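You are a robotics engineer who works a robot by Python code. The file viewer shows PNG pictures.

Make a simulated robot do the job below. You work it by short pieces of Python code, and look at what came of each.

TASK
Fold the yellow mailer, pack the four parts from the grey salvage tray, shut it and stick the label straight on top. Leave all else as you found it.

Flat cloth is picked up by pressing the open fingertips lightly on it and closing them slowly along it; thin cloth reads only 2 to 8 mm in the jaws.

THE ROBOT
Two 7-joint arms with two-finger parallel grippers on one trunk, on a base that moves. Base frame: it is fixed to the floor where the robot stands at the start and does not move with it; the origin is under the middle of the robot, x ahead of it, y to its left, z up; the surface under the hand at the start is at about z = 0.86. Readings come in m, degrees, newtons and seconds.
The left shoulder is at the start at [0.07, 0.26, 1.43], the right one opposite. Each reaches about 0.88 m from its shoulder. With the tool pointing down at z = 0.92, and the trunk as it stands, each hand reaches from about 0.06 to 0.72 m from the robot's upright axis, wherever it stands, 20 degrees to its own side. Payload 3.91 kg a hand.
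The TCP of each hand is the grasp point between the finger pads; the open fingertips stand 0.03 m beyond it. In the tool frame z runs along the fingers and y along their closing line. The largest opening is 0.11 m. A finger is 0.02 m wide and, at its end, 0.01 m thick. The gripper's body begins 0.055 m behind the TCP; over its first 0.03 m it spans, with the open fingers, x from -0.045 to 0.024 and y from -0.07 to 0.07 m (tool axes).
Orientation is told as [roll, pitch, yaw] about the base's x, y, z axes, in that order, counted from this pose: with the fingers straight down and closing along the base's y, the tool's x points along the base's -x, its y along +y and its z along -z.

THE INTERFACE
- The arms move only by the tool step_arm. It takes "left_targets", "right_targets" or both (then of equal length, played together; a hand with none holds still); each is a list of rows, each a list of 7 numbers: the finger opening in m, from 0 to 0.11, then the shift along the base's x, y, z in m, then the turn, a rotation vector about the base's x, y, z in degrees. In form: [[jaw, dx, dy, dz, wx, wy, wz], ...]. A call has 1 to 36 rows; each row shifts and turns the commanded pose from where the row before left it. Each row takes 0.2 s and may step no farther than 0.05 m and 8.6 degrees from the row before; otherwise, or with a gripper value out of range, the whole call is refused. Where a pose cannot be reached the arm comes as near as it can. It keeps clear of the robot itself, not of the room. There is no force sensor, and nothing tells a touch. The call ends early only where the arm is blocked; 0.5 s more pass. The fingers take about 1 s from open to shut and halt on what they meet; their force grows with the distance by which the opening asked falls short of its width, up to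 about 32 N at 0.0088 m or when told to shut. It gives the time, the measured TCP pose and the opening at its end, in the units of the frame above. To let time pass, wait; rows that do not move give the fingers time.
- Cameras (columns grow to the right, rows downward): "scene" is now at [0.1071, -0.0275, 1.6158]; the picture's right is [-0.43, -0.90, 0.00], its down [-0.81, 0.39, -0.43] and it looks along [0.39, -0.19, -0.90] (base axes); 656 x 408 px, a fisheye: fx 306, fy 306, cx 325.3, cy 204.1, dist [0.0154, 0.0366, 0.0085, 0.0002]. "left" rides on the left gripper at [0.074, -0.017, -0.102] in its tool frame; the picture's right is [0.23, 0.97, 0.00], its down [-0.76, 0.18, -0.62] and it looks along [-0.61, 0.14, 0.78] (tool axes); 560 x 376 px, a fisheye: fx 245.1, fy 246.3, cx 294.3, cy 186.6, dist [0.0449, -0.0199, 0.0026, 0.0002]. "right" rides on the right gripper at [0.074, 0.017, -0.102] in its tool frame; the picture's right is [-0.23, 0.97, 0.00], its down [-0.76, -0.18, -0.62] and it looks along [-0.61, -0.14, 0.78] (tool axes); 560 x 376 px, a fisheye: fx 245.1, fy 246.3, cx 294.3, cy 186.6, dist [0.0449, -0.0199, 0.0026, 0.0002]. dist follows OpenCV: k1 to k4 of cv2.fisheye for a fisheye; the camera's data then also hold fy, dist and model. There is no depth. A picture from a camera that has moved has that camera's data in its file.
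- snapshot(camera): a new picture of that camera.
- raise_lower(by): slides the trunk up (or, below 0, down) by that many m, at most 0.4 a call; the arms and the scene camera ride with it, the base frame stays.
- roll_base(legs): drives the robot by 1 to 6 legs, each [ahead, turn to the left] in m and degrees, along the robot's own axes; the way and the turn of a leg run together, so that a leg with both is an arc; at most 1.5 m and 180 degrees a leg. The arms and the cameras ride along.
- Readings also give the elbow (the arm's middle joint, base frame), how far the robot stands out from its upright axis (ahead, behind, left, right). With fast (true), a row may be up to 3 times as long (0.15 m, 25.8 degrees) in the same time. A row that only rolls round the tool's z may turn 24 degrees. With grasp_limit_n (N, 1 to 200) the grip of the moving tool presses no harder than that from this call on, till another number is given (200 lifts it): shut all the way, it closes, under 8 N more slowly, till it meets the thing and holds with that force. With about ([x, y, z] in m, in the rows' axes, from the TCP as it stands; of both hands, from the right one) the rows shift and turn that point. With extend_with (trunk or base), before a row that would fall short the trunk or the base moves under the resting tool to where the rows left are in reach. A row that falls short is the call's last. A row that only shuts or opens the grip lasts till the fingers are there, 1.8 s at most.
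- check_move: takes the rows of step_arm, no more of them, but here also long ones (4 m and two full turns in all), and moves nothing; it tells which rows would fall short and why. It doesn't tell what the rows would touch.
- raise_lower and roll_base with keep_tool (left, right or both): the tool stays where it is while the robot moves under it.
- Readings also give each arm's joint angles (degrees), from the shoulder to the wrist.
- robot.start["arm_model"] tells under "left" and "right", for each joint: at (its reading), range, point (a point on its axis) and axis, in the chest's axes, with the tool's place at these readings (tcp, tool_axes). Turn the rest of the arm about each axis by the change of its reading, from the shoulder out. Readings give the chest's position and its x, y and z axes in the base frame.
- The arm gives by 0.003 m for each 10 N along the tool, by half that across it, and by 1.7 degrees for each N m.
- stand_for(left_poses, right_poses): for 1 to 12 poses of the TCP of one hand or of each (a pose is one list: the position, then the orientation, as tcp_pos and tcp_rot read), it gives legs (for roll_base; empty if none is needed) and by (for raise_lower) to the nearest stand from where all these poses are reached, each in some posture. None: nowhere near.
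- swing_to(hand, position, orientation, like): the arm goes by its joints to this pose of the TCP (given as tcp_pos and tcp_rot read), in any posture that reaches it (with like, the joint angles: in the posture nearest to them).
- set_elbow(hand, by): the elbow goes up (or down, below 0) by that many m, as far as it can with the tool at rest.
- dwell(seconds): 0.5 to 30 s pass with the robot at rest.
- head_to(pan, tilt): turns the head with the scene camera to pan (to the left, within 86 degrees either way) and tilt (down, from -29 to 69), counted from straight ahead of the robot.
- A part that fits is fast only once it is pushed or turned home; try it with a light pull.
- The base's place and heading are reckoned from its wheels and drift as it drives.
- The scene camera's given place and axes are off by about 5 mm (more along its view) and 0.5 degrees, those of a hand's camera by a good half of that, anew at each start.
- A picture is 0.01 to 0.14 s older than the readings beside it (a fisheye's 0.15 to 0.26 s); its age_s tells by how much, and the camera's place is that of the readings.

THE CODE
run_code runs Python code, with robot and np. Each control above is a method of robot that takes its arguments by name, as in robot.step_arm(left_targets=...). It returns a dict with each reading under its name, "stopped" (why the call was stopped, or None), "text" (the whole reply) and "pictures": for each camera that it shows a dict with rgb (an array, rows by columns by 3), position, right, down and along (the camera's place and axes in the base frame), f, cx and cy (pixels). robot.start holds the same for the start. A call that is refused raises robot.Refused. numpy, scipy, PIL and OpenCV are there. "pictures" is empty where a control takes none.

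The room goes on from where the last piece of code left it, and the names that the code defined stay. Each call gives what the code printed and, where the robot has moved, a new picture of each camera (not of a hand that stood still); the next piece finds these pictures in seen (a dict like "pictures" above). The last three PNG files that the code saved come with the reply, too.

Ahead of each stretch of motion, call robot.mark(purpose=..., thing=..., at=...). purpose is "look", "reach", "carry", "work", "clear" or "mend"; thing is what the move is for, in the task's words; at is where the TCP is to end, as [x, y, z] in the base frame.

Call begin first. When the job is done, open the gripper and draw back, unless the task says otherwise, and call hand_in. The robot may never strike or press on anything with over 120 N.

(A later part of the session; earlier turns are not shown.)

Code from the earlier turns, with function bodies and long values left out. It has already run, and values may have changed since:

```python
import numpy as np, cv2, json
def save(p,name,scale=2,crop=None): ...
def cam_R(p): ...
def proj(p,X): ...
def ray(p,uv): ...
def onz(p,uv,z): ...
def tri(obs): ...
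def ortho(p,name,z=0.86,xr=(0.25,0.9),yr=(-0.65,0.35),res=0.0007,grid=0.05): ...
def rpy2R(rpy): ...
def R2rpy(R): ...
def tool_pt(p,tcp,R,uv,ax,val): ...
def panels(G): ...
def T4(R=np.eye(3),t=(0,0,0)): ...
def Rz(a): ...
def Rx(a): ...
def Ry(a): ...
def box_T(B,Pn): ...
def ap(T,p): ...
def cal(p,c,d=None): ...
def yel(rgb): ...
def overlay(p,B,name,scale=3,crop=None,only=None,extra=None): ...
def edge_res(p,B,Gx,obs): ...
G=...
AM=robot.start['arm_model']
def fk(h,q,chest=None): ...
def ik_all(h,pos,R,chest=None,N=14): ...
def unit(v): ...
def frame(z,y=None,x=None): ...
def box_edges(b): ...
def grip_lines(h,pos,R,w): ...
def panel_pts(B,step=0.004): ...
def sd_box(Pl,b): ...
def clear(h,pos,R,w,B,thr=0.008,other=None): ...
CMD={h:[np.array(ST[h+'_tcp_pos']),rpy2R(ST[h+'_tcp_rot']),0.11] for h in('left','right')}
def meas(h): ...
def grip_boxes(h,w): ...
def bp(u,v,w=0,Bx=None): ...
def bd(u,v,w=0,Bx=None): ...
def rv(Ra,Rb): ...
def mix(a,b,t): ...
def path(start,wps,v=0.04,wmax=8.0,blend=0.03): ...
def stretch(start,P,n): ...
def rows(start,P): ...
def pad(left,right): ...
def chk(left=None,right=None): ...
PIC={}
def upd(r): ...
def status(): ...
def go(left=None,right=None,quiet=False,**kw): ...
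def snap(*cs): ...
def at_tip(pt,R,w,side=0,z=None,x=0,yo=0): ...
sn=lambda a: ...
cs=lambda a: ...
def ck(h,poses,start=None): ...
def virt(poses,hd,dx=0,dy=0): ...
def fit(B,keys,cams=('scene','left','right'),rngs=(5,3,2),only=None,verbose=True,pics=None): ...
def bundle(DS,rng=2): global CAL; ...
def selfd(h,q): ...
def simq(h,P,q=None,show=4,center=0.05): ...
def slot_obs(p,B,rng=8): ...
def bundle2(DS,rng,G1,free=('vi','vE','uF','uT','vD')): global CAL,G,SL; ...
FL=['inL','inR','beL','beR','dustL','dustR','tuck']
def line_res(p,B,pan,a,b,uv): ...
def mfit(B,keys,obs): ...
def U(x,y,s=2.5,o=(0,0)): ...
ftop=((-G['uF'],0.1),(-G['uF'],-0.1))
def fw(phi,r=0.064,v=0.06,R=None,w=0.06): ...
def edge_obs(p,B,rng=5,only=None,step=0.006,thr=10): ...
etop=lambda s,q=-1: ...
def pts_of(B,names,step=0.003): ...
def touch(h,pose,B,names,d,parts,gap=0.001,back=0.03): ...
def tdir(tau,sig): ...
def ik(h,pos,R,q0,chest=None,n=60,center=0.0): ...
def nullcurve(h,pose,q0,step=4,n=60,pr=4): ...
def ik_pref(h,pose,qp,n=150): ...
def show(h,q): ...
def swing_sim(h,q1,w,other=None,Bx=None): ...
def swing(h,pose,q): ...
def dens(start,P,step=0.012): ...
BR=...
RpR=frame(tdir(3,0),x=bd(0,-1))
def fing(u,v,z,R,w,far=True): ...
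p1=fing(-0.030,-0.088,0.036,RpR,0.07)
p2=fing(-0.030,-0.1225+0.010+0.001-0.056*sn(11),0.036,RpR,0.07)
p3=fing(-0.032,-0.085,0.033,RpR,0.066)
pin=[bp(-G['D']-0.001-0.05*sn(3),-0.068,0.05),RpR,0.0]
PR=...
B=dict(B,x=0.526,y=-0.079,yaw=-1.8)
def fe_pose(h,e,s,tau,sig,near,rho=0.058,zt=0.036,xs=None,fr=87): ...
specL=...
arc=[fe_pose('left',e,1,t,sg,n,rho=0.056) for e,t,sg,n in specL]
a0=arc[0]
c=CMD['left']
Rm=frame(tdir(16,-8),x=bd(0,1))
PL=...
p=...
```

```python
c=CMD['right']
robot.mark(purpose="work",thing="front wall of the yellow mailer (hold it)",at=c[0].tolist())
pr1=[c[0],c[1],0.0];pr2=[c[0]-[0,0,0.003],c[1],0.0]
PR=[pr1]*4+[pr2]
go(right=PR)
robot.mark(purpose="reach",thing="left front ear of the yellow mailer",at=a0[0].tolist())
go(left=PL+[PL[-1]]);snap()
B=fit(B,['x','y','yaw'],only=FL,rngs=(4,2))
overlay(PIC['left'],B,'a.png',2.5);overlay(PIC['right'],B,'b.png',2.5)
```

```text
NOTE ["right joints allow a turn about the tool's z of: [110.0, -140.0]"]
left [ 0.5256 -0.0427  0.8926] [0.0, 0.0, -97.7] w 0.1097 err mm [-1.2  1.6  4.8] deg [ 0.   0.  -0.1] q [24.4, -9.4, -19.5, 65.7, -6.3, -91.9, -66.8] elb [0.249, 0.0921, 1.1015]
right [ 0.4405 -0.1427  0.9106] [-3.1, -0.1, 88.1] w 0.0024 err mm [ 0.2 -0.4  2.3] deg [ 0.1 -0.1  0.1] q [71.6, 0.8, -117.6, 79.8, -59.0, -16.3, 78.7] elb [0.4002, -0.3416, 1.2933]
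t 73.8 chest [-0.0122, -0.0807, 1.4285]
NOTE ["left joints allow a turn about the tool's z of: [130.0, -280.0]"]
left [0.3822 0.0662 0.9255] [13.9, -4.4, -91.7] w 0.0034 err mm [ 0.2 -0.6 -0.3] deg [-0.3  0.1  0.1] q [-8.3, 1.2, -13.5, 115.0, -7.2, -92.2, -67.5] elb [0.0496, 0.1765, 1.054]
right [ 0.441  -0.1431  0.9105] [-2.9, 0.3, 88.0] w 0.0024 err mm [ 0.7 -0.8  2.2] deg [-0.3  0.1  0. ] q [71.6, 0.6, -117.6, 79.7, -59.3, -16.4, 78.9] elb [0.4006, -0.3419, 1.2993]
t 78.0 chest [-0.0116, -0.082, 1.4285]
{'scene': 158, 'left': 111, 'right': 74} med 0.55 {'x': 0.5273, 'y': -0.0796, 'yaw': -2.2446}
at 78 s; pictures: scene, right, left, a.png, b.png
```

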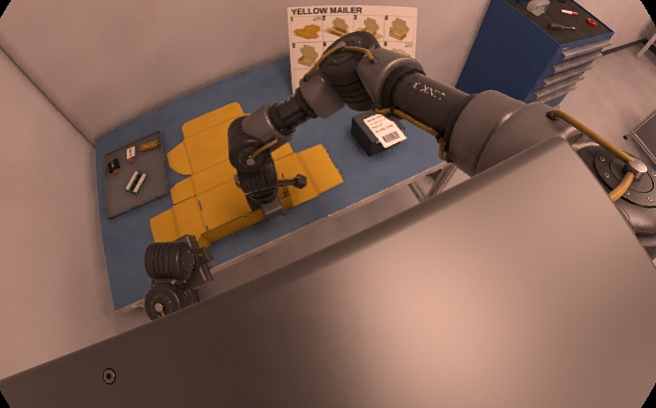

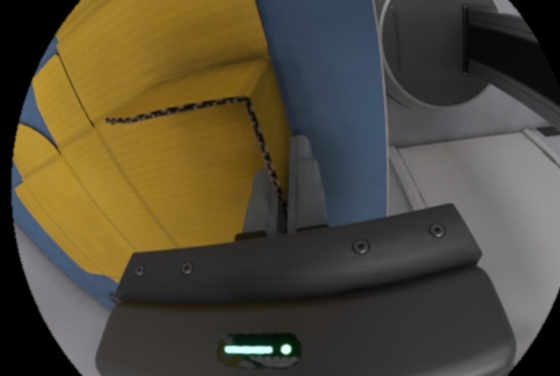

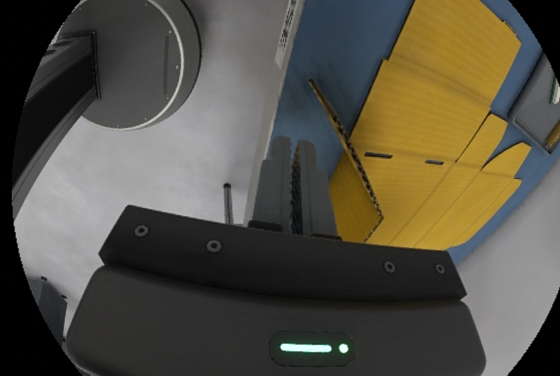

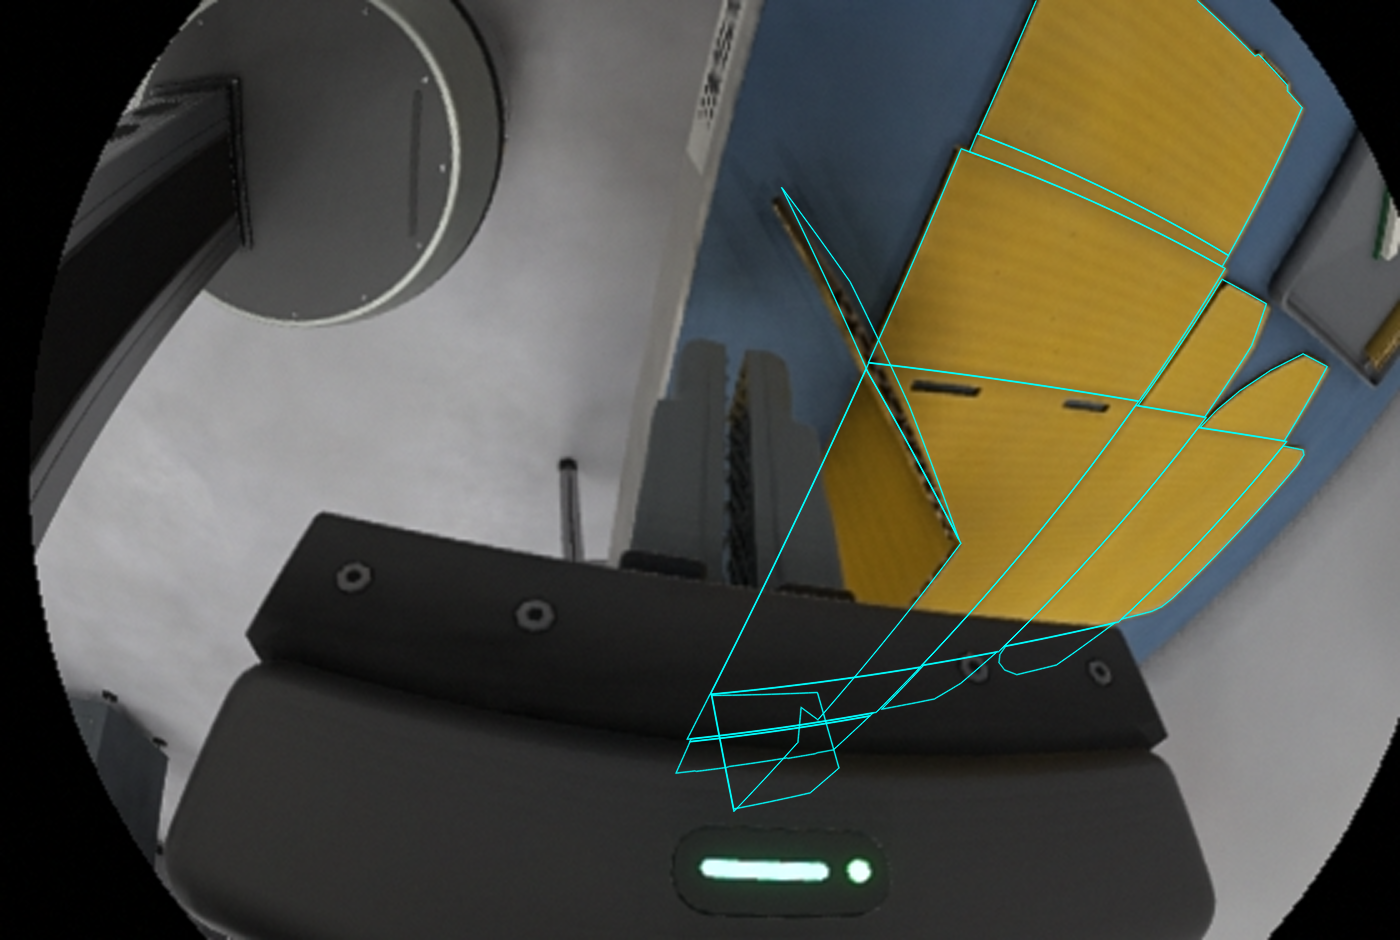

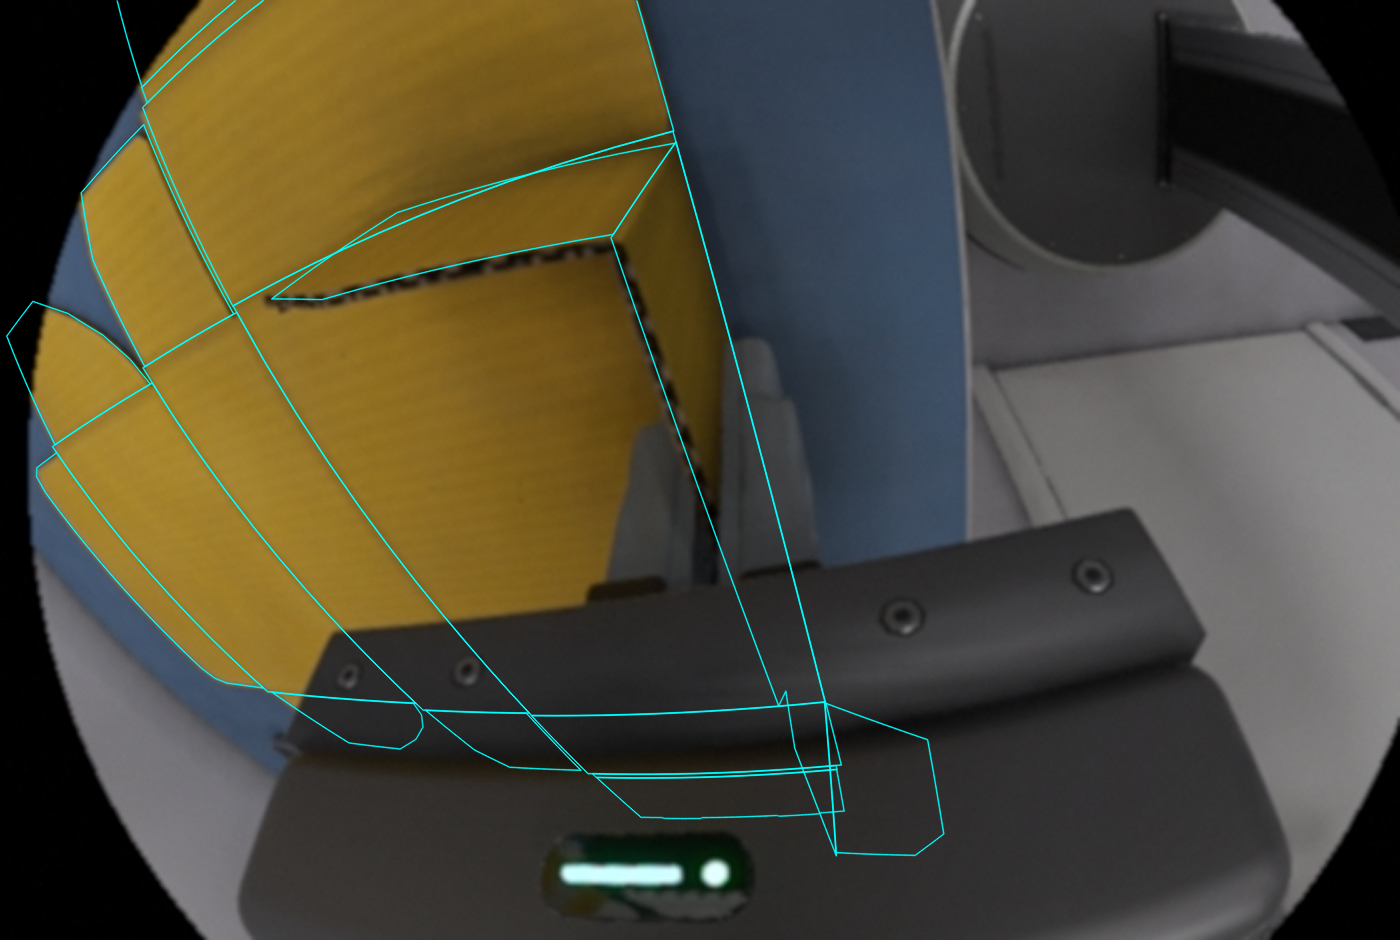

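```python
arc=[fe_pose('left',e,1,t,sg,n,rho=0.056,fr=88) for e,t,sg,n in specL[:-1]]
PL=dens(CMD['left'],arc[1:],0.013);chk(PL)
robot.mark(purpose="work",thing="left front ear of the yellow mailer",at=arc[-1][0].tolist())
go(left=PL);r=robot.dwell(seconds=8);upd(r);snap()
B=fit(B,['x','y','yaw'],cams=('scene',),only=FL,rngs=(8,4,2));B=fit(B,['x','y','yaw'],only=FL,rngs=(4,2))
overlay(PIC['left'],dict(B,feL=152),'a.png',2.5);overlay(PIC['right'],dict(B,feL=152),'b.png',2.5)
```

```text
check 17 rows: every row is in reach
NOTE ["left joints allow a turn about the tool's z of: [70.0, -300.0]"]
left [0.4548 0.0044 0.9232] [8.0, -5.8, -92.3] w 0.0432 err mm [-0.3 -0.  -0.7] deg [ 0.3 -0.1 -0.1] q [6.1, -5.8, -14.6, 97.8, -5.9, -96.0, -68.2] elb [0.1387, 0.1247, 1.0584]
right [ 0.441  -0.1432  0.9104] [-3.2, 0.4, 88.0] w 0.0024 err mm [ 0.7 -0.9  2.1] deg [-0.4 -0.2  0. ] q [71.6, 0.5, -117.6, 79.8, -59.4, -16.5, 79.1] elb [0.4007, -0.3402, 1.298]
t 81.8 chest [-0.0115, -0.0819, 1.4285]
{'scene': 146} med 0.21 {'x': 0.5256, 'y': -0.0804, 'yaw': -1.754}
{'scene': 147, 'left': 81, 'right': 73} med 0.59 {'x': 0.5268, 'y': -0.0793, 'yaw': -1.9236}
at 90 s; pictures: scene, left, a.png, b.png
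```

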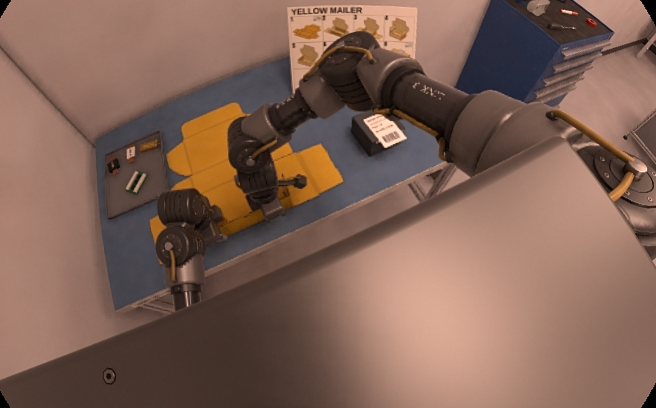

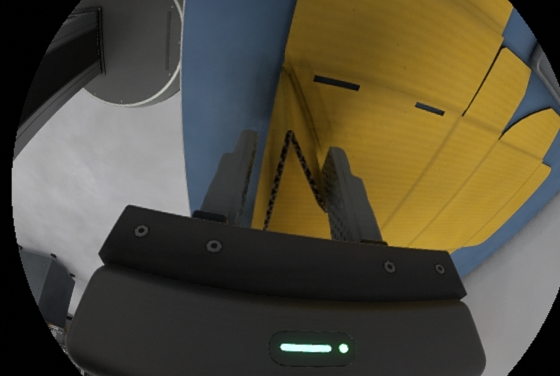

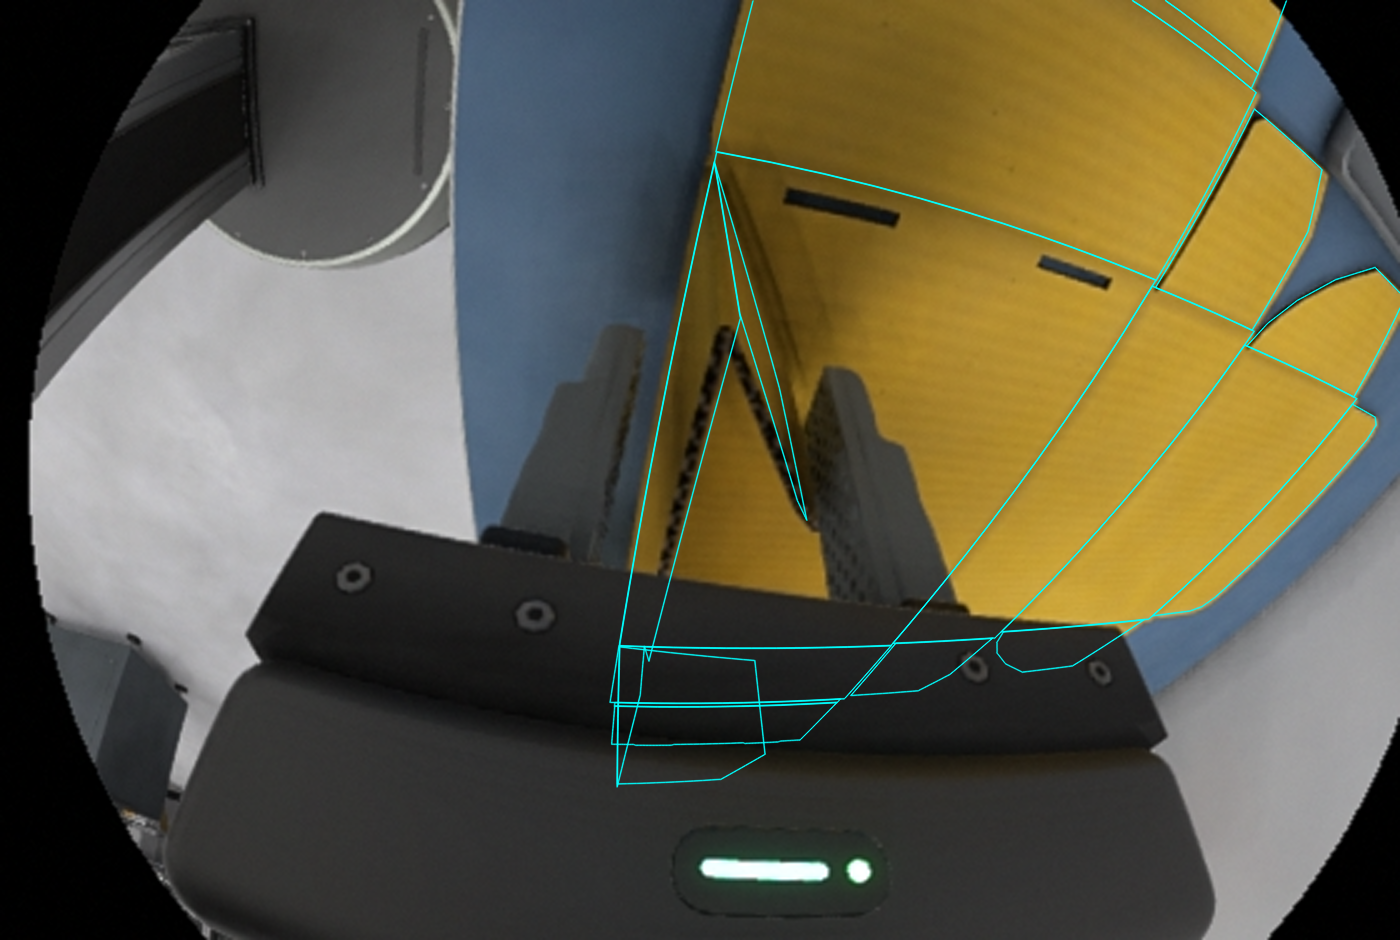

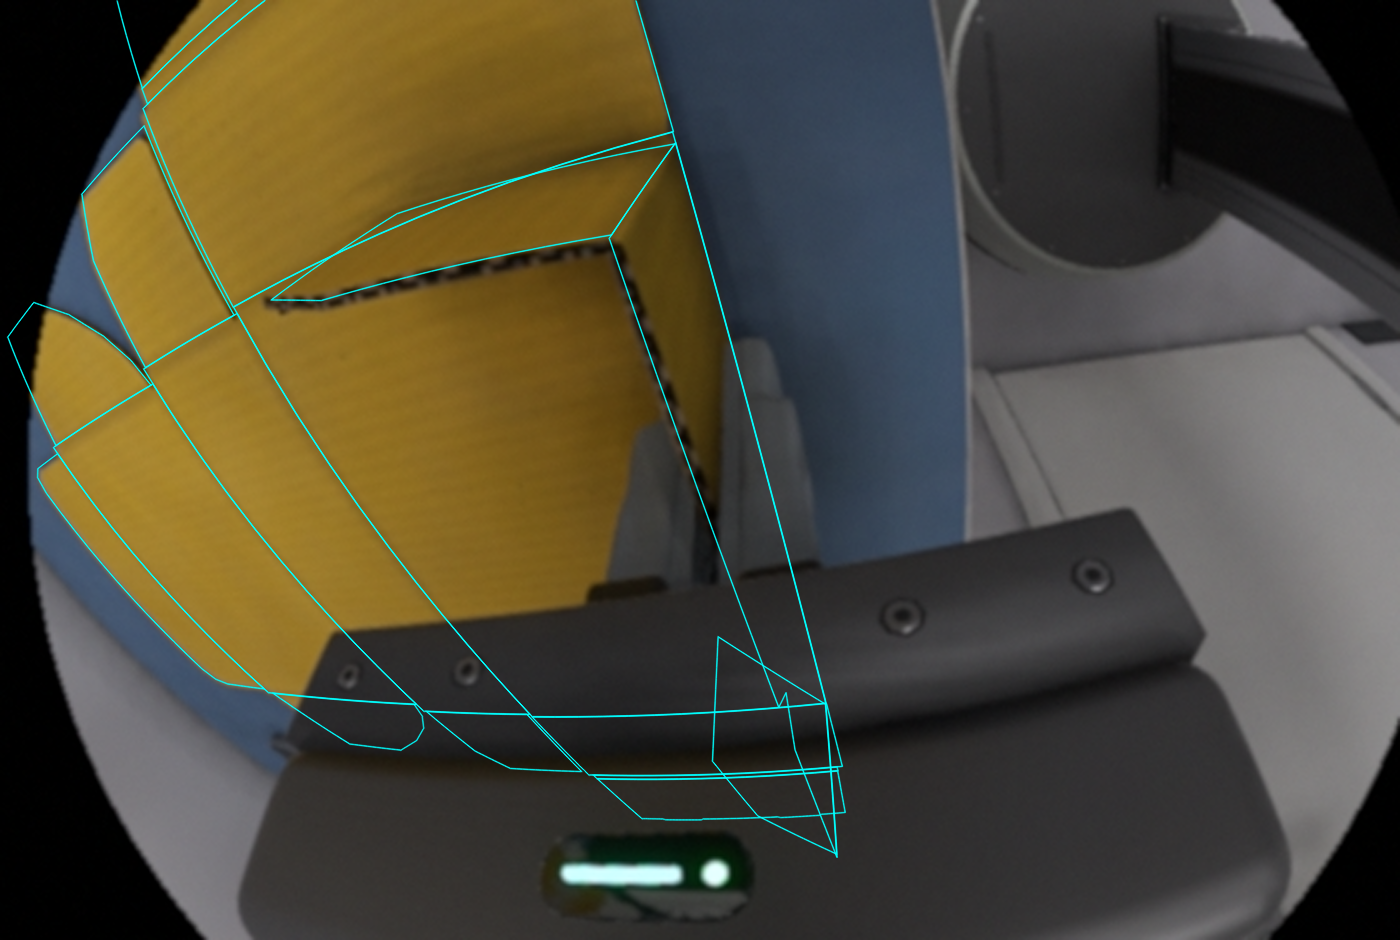

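```python
c=CMD['left']
t1=[c[0]+bd(0.026,0,0.002),c[1],0.095];t2=[t1[0]+bd(0.02,0.012,0.07),frame(tdir(15,-8),x=bd(0,1)),0.08]
PL=[mix(c,t1,t) for t in(0.25,0.5,0.75,1,1)]+path(t1,[(*t2,0.02)]);PL+=[PL[-1]]
for p in PL: print(clear('left',*p,dict(B,feL=95),other=('right',*meas('right'))))
chk(PL);simq('left',PL,center=0.02)
robot.mark(purpose="clear",thing="left front ear of the yellow mailer",at=t2[0].tolist())
go(left=PL);snap()
overlay(PIC['left'],dict(B,feL=90),'a.png',2.5)
```

```text
[]
[]
[]
[]
[]
[('tip-', 'front', 1.8), ('fin-', 'front', 6.3)]
[('tip-', 'front', -4.2)]
[('tip-', 'front', 6.8)]
[]
[]
check 10 rows: every row is in reach
left 0 [  7  -6 -14  97  -6 -96 -69] e 0.0 0.0 self 0.016 elb [0.15 0.12 1.06]
left 4 [ 10  -7 -13  94  -5 -95 -70] e 0.0 0.0 self 0.017 elb [0.16 0.12 1.06]
left 8 [  11   -8  -10  104   -4 -100  -75] e 0.0 0.0 self 0.011 elb [0.17 0.11 1.07]
left 9 [  11   -8  -11  104   -3 -100  -75] e 0.0 0.0 self 0.011 elb [0.17 0.11 1.07]
NOTE ["left joints allow a turn about the tool's z of: [10.0, -290.0]"]
left [0.5015 0.0134 0.9957] [15.1, -7.7, -93.8] w 0.0805 err mm [ 0.1 -1.5 -0.2] deg [0.  0.  0.2] q [10.9, -8.2, -9.4, 103.8, -7.6, -99.9, -72.5] elb [0.1715, 0.1101, 1.067]
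right [ 0.442  -0.1438  0.9088] [-3.4, 0.6, 88.0] w 0.0024 err mm [ 1.7 -1.5  0.5] deg [-0.6 -0.4  0. ] q [71.6, 0.4, -117.7, 79.6, -59.6, -16.6, 79.1] elb [0.4018, -0.3371, 1.2988]
t 92.3 chest [-0.0119, -0.081, 1.4306]
at 92 s; pictures: scene, left, a.png
```

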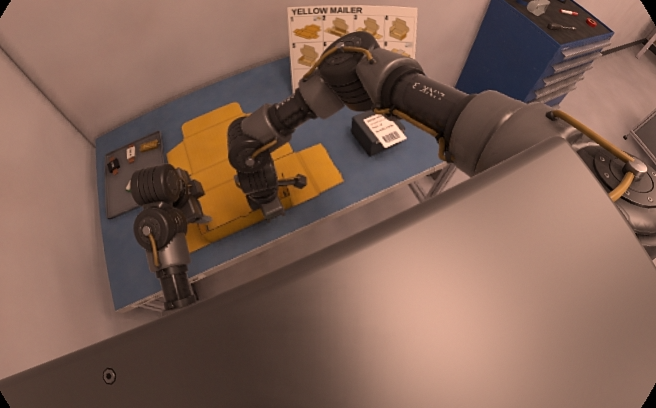

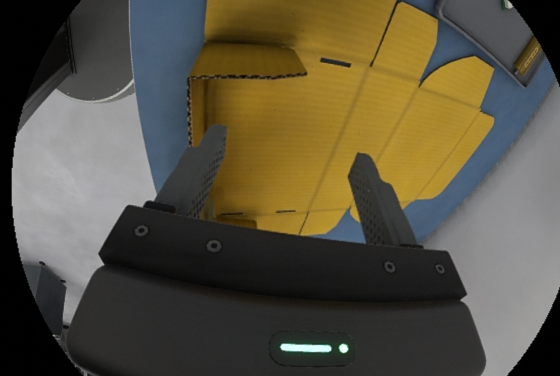

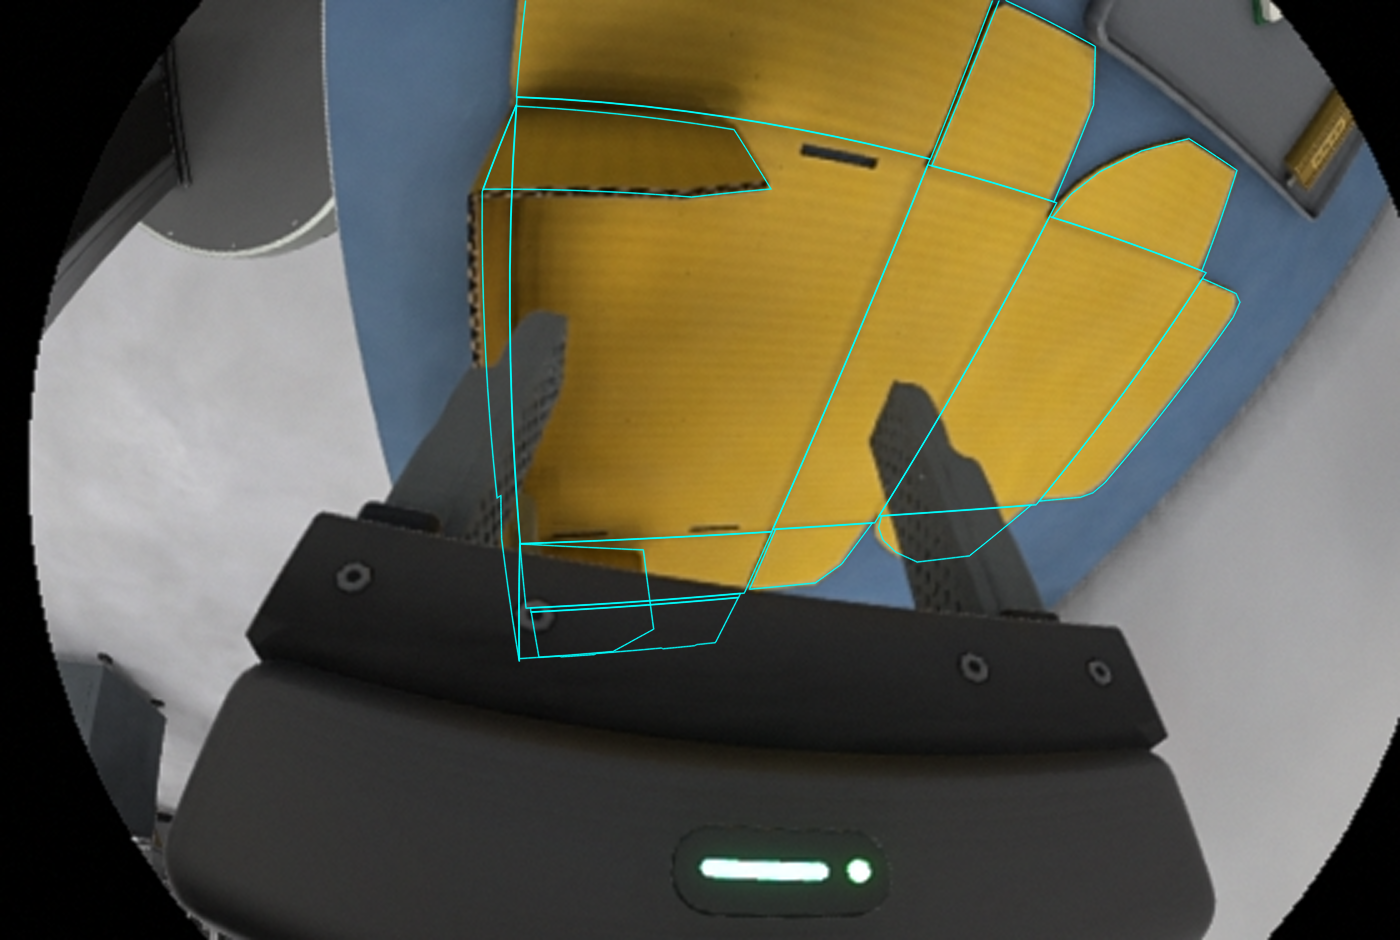

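```python
B=fit(B,['x','y','yaw'],only=FL,rngs=(4,2));B.update(feL=89.5,front=87)
def boxT(Bx): return T4(Rz(Bx['yaw'])@Ry(Bx.get('pitch',0))@Rx(Bx.get('roll',0)),(Bx['x'],Bx['y'],Bx['z']))
def rolled(Bx,th,vp):
    "box pose rolled by th about the line v=vp on the table"
    o=bp(0,vp,0,Bx)+Rz(Bx['yaw'])@Rx(th)@np.array([0,-vp,0]);return dict(Bx,x=o[0],y=o[1],z=o[2],roll=th)
def carry(pose,Ba,Bb):
    T=boxT(Bb)@np.linalg.inv(boxT(Ba));return [ap(T,pose[0]),T[:3,:3]@pose[1],pose[2]]
Bn=dict(B,x=0.485,y=-0.098,yaw=-2.0)
gR=[CMD['right'][0]+[0,0,0.001],CMD['right'][1],0.0]
def bmix(a,b,t): return {k:a.get(k,0)+(b.get(k,0)-a.get(k,0))*t for k in set(a)|set(b)}
seq=[(0.15,0.5),(0.4,1.5),(0.7,3),(0.9,6),(1,11),(1,17),(1,23),(1,27),(1,29)]+[(1,29)]*12+[(1,26),(1,21),(1,15),(1,10),(1,7.5)]
PR=[carry(gR,B,rolled(bmix(B,Bn,t),th,-G['W'])) for t,th in seq]
simq('right',PR,center=0.02,show=4)
def be_fork(s,phi,r,tau,sig,w,Bx,u=0.122):
    z=Rz(Bx['yaw'])@np.array([sn(tau)*cs(sig),-s*sn(sig),-cs(tau)*cs(sig)]);R=frame(z,x=Rz(Bx['yaw'])@np.array([-cs(tau),0,-sn(tau)]))
    k=1 if s*(R[:,1]@bd(0,1,0,Bx))>0 else -1
    return at_tip(bp(u,s*(G['ve']+r*cs(phi)),r*sn(phi),Bx),R,w,k)
B7=rolled(Bn,7.5,-G['W'])
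under=be_fork(1,13,0.062,15,45,0.06,Bn);pre=[under[0]-under[1][:,2]*0.035+bd(0,0.012,0),under[1],0.06]
print(clear('left',*under,B7,thr=0.015),clear('left',*pre,B7,thr=0.015))
stand=[pre[0]+bd(0.0,0.02,0.13),frame(tdir(22,-25),x=bd(-1,0)),0.06]
for th in(7,15,22,29): print(th,clear('left',*stand,rolled(Bn,th,-G['W']),thr=0.03))
PL=path(CMD['left'],[(*stand,0.035,0.03),(*pre,0.03,0.01),(*under,0.015)])
arc=[be_fork(1,a,0.06,15,45-max(0,a-60)*0.15,0.06,Bn) for a in range(25,153,16)]
simq('left',PL+arc,center=0.02,show=2);chk(PL+arc)
```

```text
{'scene': 117, 'left': 107, 'right': 67} med 0.5 {'x': 0.5258, 'y': -0.0813, 'yaw': -1.6347}
right 0 [  71    2 -116   81  -60  -18   78] e 0.0 0.0 self 0.099 elb [ 0.4  -0.35  1.29]
right 4 [  67   16 -111   97  -53  -25   74] e 0.0 0.0 self 0.095 elb [ 0.38 -0.44  1.28]
right 8 [  61   31 -106  102  -35  -18   55] e 0.0 0.0 self 0.094 elb [ 0.33 -0.53  1.26]
right 12 [  61   31 -105  102  -36  -18   55] e 0.0 0.0 self 0.094 elb [ 0.33 -0.53  1.26]
right 16 [  60   31 -104  102  -36  -18   55] e 0.0 0.0 self 0.093 elb [ 0.33 -0.53  1.26]
right 20 [  60   31 -104  102  -36  -18   55] e 0.0 0.0 self 0.093 elb [ 0.33 -0.53  1.26]
right 24 [  64   16 -106   96  -57  -27   73] e 0.0 0.0 self 0.094 elb [ 0.37 -0.44  1.26]
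right 25 [  65   14 -107   94  -60  -27   75] e 0.0 0.0 self 0.094 elb [ 0.38 -0.42  1.26]
[('body', 'inL', 11.9), ('body2', 'inL', 13.2), ('tip+', 'beL', 10.0), ('fin+', 'beL', 12.3), ('tip+', 'TABLE', 6.8)] []
7 []
15 []
22 []
29 []
left 0 [  12  -10   -6  103   -4 -101  -72] e 0.0 0.0 self 0.009 elb [0.18 0.1  1.07]
left 2 [  15  -12    0  102    3 -104  -68] e 0.0 0.0 self 0.006 elb [0.19 0.09 1.08]
left 3 [  16  -12    3  102    7 -105  -66] e 0.0 0.0 self 0.004 elb [0.2  0.09 1.08]
left 4 [  18  -13    5  101   10 -106  -64] e 0.0 0.0 self 0.003 elb [0.21 0.09 1.09]
left 5 [  20  -13    7  100   14 -106  -61] e 0.0 0.0 self 0.002 elb [0.22 0.09 1.09]
left 6 [  21  -13    9  100   17 -107  -59] e 0.0 0.0 self -0.001 elb [0.23 0.09 1.1 ]
left 7 [  23  -13   11   99   21 -108  -56] e 0.0 0.0 self -0.005 elb [0.24 0.09 1.1 ]
left 8 [  25  -12   13   98   24 -108  -52] e 0.0 0.0 self -0.008 elb [0.25 0.09 1.11]
left 9 [  26  -12   14   97   28 -109  -49] e 0.0 0.0 self -0.012 elb [0.26 0.09 1.11]
left 10 [  28  -12   16   96   31 -109  -45] e 0.0 0.0 self -0.015 elb [0.27 0.1  1.12]
left 11 [  30  -12   20   94   34 -109  -44] e 0.0 0.0 self -0.016 elb [0.28 0.1  1.12]
left 12 [  32  -15   28   87   35 -107  -51] e 0.0 0.0 self -0.008 elb [0.29 0.08 1.13]
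left 13 [  35  -16   36   81   34 -105  -58] e 0.0 0.0 self 0.001 elb [0.3  0.08 1.14]
left 14 [  37  -16   44   72   33 -103  -65] e 0.0 0.0 self 0.007 elb [0.31 0.08 1.15]
left 16 [ 41 -15  54  59  30 -97 -70] e 0.0 0.0 self 0.015 elb [0.33 0.09 1.16]
left 18 [ 42 -16  57  55  30 -91 -71] e 0.0 0.0 self 0.023 elb [0.33 0.08 1.17]
left 20 [ 41 -19  52  61  34 -95 -71] e 0.0 0.0 self 0.018 elb [0.32 0.06 1.17]
left 22 [ 40 -22  45  65  43 -95 -73] e 0.0 0.0 self 0.018 elb [0.31 0.04 1.17]
left 24 [  71  -22  110   57   73  -39 -137] e 0.0 0.0 self 0.088 elb [0.4  0.04 1.3 ]
left 26 [  78  -22  133   60   57  -22 -143] e 0.0 0.0 self 0.103 elb [0.41 0.04 1.33]
check 27 rows: left hand would fall short: row 12, 20 (row 12: the arm would meet the robot's body; short by 0.01 m and 7.0 degrees; another posture of the arm reaches the last pose; with extend_with the robot looks for a place from which the rows are in reach)
at 92 s; pictures: scene
```

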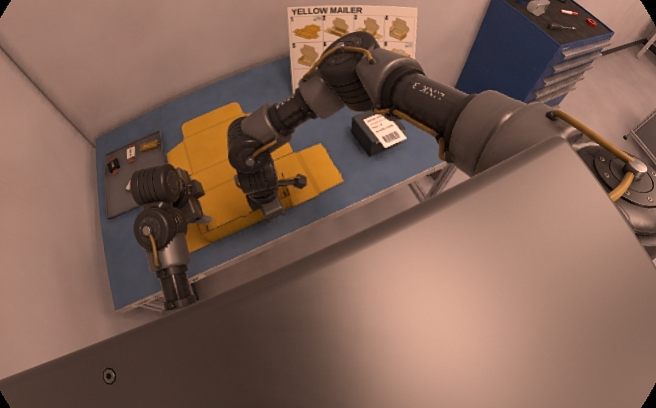

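```python
def be_fork(s,phi,r,tau,sig,w,Bx,u=0.122):
    Y=Rz(Bx['yaw']);z=Y@np.array([sn(tau)*cs(sig),-s*sn(sig),-cs(tau)*cs(sig)]);R=frame(z,x=Y@np.array([-cs(tau),0,-sn(tau)]))
    k=1 if s*(R[:,1]@bd(0,1,0,Bx))>0 else -1
    return at_tip(ap(boxT(Bx),np.array([u,s*(G['ve']+r*cs(phi)),r*sn(phi)])),R,w,k)
for th,tau,sig in((29,25,18),(20,25,25),(20,35,28)):
    Bx=rolled(Bn,th,-G['W']);under=be_fork(1,-16,0.066,tau,sig,0.05,Bx)
    print(th,tau,sig,under[0],clear('left',*under,Bx,thr=0.015))
    nullcurve('left',under,[20,-5,0,90,-10,-80,0],pr=6)
```

```text
29 25 18 [0.5965 0.039  1.0285] [('car+', 'inL', 14.7), ('body', 'inL', 0.4), ('tip+', 'beL', 4.5), ('fin+', 'beL', 9.8), ('tip-', 'beL', 13.5)]
[ 30 -15  28  85 -82 -90  55] self 0.026 elb [0.275 0.082 1.124]
[ 27 -17  28  88 -65 -91  39] self 0.023 elb [0.259 0.067 1.119]
[ 25 -18  25  91 -47 -91  23] self 0.011 elb [0.244 0.058 1.113]
[ 23 -19  20  93 -29 -91   9] self 0.003 elb [0.234 0.054 1.109]
[ 22 -19  14  94  -7 -91  -7] self 0.002 elb [0.227 0.054 1.106]
[ 22 -18  10  94  12 -91 -21] self 0.002 elb [0.228 0.055 1.106]
[ 23 -17   5  93  31 -91 -36] self 0.003 elb [0.234 0.057 1.109]
[ 25 -17   2  91  49 -91 -50] self 0.009 elb [0.246 0.057 1.115]
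[ 28 -17   1  88  67 -91 -66] self 0.021 elb [0.261 0.055 1.124]
[ 31 -18   2  84  83 -89 -82] self 0.026 elb [0.278 0.048 1.138]
20 25 25 [0.5967 0.0611 0.9844] [('body', 'inL', 2.5), ('tip+', 'beL', 3.5), ('fin+', 'beL', 10.0), ('tip-', 'beL', 11.7)]
[ 60  36 -87  86 -36 -17 118] self 0.105 elb [0.364 0.358 1.273]
[ 51  35 -69  84 -45 -22 110] self 0.102 elb [0.343 0.353 1.234]
[ 42  31 -51  83 -54 -28 102] self 0.098 elb [0.322 0.337 1.196]
[ 35  25 -34  81 -62 -35  93] self 0.091 elb [0.303 0.309 1.161]
[ 30  18 -18  80 -69 -44  84] self 0.082 elb [0.287 0.271 1.133]
[ 28   9  -2  78 -75 -55  74] self 0.07 elb [0.275 0.225 1.114]
[ 27   0  14  77 -78 -66  63] self 0.057 elb [0.269 0.175 1.107]
[ 27  -8  28  77 -77 -76  49] self 0.045 elb [0.267 0.126 1.109]
[ 28 -15  37  80 -68 -83  32] self 0.026 elb [0.262 0.086 1.114]
[ 27 -19  40  83 -53 -86  15] self 0.012 elb [0.253 0.059 1.118]
20 35 28 [0.5908 0.0633 0.9815] [('fin+', 'inL', 7.3), ('car+', 'inL', 5.6), ('body', 'inL', -4.4), ('body2', 'inL', 3.4), ('cam', 'inL', 6.4), ('tip+', 'beL', 4.4), ('fin+', 'beL', 11.2), ('tip-', 'beL', 9.8)]
[  68   38 -110   91  -10  -19  118] self 0.105 elb [0.371 0.371 1.303]
[ 58  40 -92  91 -19 -20 109] self 0.104 elb [0.345 0.38  1.265]
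[ 48  39 -74  90 -28 -22 101] self 0.102 elb [0.32  0.378 1.227]
[ 38  36 -56  89 -36 -26  93] self 0.099 elb [0.295 0.365 1.189]
[ 30  30 -39  88 -45 -31  84] self 0.096 elb [0.27  0.339 1.152]
[ 24  23 -22  87 -53 -37  74] self 0.089 elb [0.25  0.301 1.12 ]
[ 21  13  -6  85 -60 -45  64] self 0.08 elb [0.235 0.251 1.096]
[ 20   4   9  84 -66 -53  53] self 0.068 elb [0.228 0.196 1.085]
[ 21  -6  24  83 -69 -63  40] self 0.053 elb [0.229 0.139 1.087]
[ 23 -15  38  84 -68 -72  26] self 0.035 elb [0.235 0.088 1.099]
at 92 s; pictures: none, as the robot has not moved
```

```python
import io,contextlib
def best_q(h,pose,q0,ylim=0.29,verbose=False):
    with contextlib.redirect_stdout(io.StringIO()): C=nullcurve(h,pose,q0,step=6,n=40,pr=100)
    rg=np.array(AM[h]['range']);best=None
    for q in C:
        p,R,pts,_=fk(h,q)
        if np.linalg.norm(p-pose[0])>0.002: continue
        m=min((q-rg[:,0]).min(),(rg[:,1]-q).min(),q[1]+8+10,(selfd(h,q)+0.01)*600,(ylim-pts[3][1])*400+10 if h=='left' else 99)
        if best is None or m>best[0]: best=(m,q)
    return best
for th,tau,sig in((8,15,42),(12,15,36),(12,20,36),(18,15,30),(18,20,30)):
    Bx=rolled(Bn,th,-G['W']);under=be_fork(1,-15,0.066,tau,sig,0.05,Bx,u=0.132)
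    print(th,tau,sig,under[0],clear('left',*under,Bx,thr=0.016))
    b=best_q('left',under,[30,10,-10,70,-65,-50,70])
    if b: print(round(b[0],1),end=' ');show('left',b[1])
```

```text
8 15 42 [0.6133 0.0842 0.9252] [('tip+', 'beL', 4.4), ('fin+', 'beL', 14.3)]
16.9 left [ 38   0  42  39 -67 -70  26] self 0.037 elb [0.323 0.185 1.146]
12 15 36 [0.6131 0.0775 0.9467] [('tip+', 'beL', 3.9), ('fin+', 'beL', 13.4)]
14.8 left [ 40  20 -25  52 -69 -22  77] self 0.097 elb [0.333 0.277 1.175]
12 20 36 [0.6099 0.0776 0.9457] [('tip+', 'beL', 3.7), ('fin+', 'beL', 12.9), ('tip-', 'beL', 15.1)]
16.0 left [ 35  18 -17  58 -68 -27  71] self 0.093 elb [0.309 0.274 1.151]
18 15 30 [0.6129 0.0668 0.9781] [('tip+', 'beL', 4.1), ('fin+', 'beL', 13.0)]
12.1 left [ 42  21 -29  63 -72 -29  90] self 0.097 elb [0.337 0.282 1.181]
18 20 30 [0.6097 0.0669 0.9771] [('body', 'inL', 15.3), ('tip+', 'beL', 3.9), ('fin+', 'beL', 12.3), ('tip-', 'beL', 15.4)]
13.5 left [ 36  19 -21  68 -70 -34  84] self 0.092 elb [0.313 0.277 1.156]
at 92 s; pictures: none, as the robot has not moved
```

```python
import inspect
snap()
status()
print(B); print(Bn); print(G)
save(PIC['scene'],'s.png',2)
save(PIC['right'],'r.png',2)
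save(PIC['left'],'l.png',2)
```

```text
left [0.5015 0.0134 0.9957] [15.1, -7.7, -93.8] w 0.0805 err mm [ 0.1 -1.5 -0.2] deg [0.  0.  0.2] q [10.9, -8.2, -9.4, 103.8, -7.6, -99.9, -72.5] elb [0.1715, 0.1101, 1.067]
right [ 0.442  -0.1438  0.9088] [-3.4, 0.6, 88.0] w 0.0024 err mm [ 1.7 -1.5  0.5] deg [-0.6 -0.4  0. ] q [71.6, 0.4, -117.7, 79.6, -59.6, -16.6, 79.1] elb [0.4018, -0.3371, 1.2988]
t 92.3 chest [-0.0119, -0.081, 1.4306]
{'x': 0.5258489719744395, 'y': -0.08127919626149534, 'z': np.float64(0.8612866685442374), 'yaw': -1.6347441834188177, 'front': 87, 'feR': 85.1127225963905, 'feL': 89.5}
{'x': 0.485, 'y': -0.098, 'z': np.float64(0.8612866685442374), 'yaw': -2.0, 'front': 87, 'feR': 85.1127225963905, 'feL': 89.5}
{'D': np.float64(0.07991937749270048), 'W': np.float64(0.12460655120904235), 'vo': np.float64(0.20223683071627319), 'vs': np.float64(0.20820839067836786), 'vi': np.float64(0.28405670656297977), 've': np.float64(0.12191934922609973), 'vE': np.float64(0.19704237925956342), 'uH': np.float64(0.15732034008287282), 'uF': np.float64(0.15674223975652743), 'uL': np.float64(0.3124215197839773), 'uT': np.float64(0.3835157545936077), 'vd': np.float64(0.11415632127537664), 'vD': np.float64(0.18139754331072414), 'vt': np.float64(0.10849189418048809), 'uI': np.float64(0.07425775842346796), 'uo': np.float64(0.08011842949143697)}
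at 92 s; pictures: s.png, r.png, l.png
```

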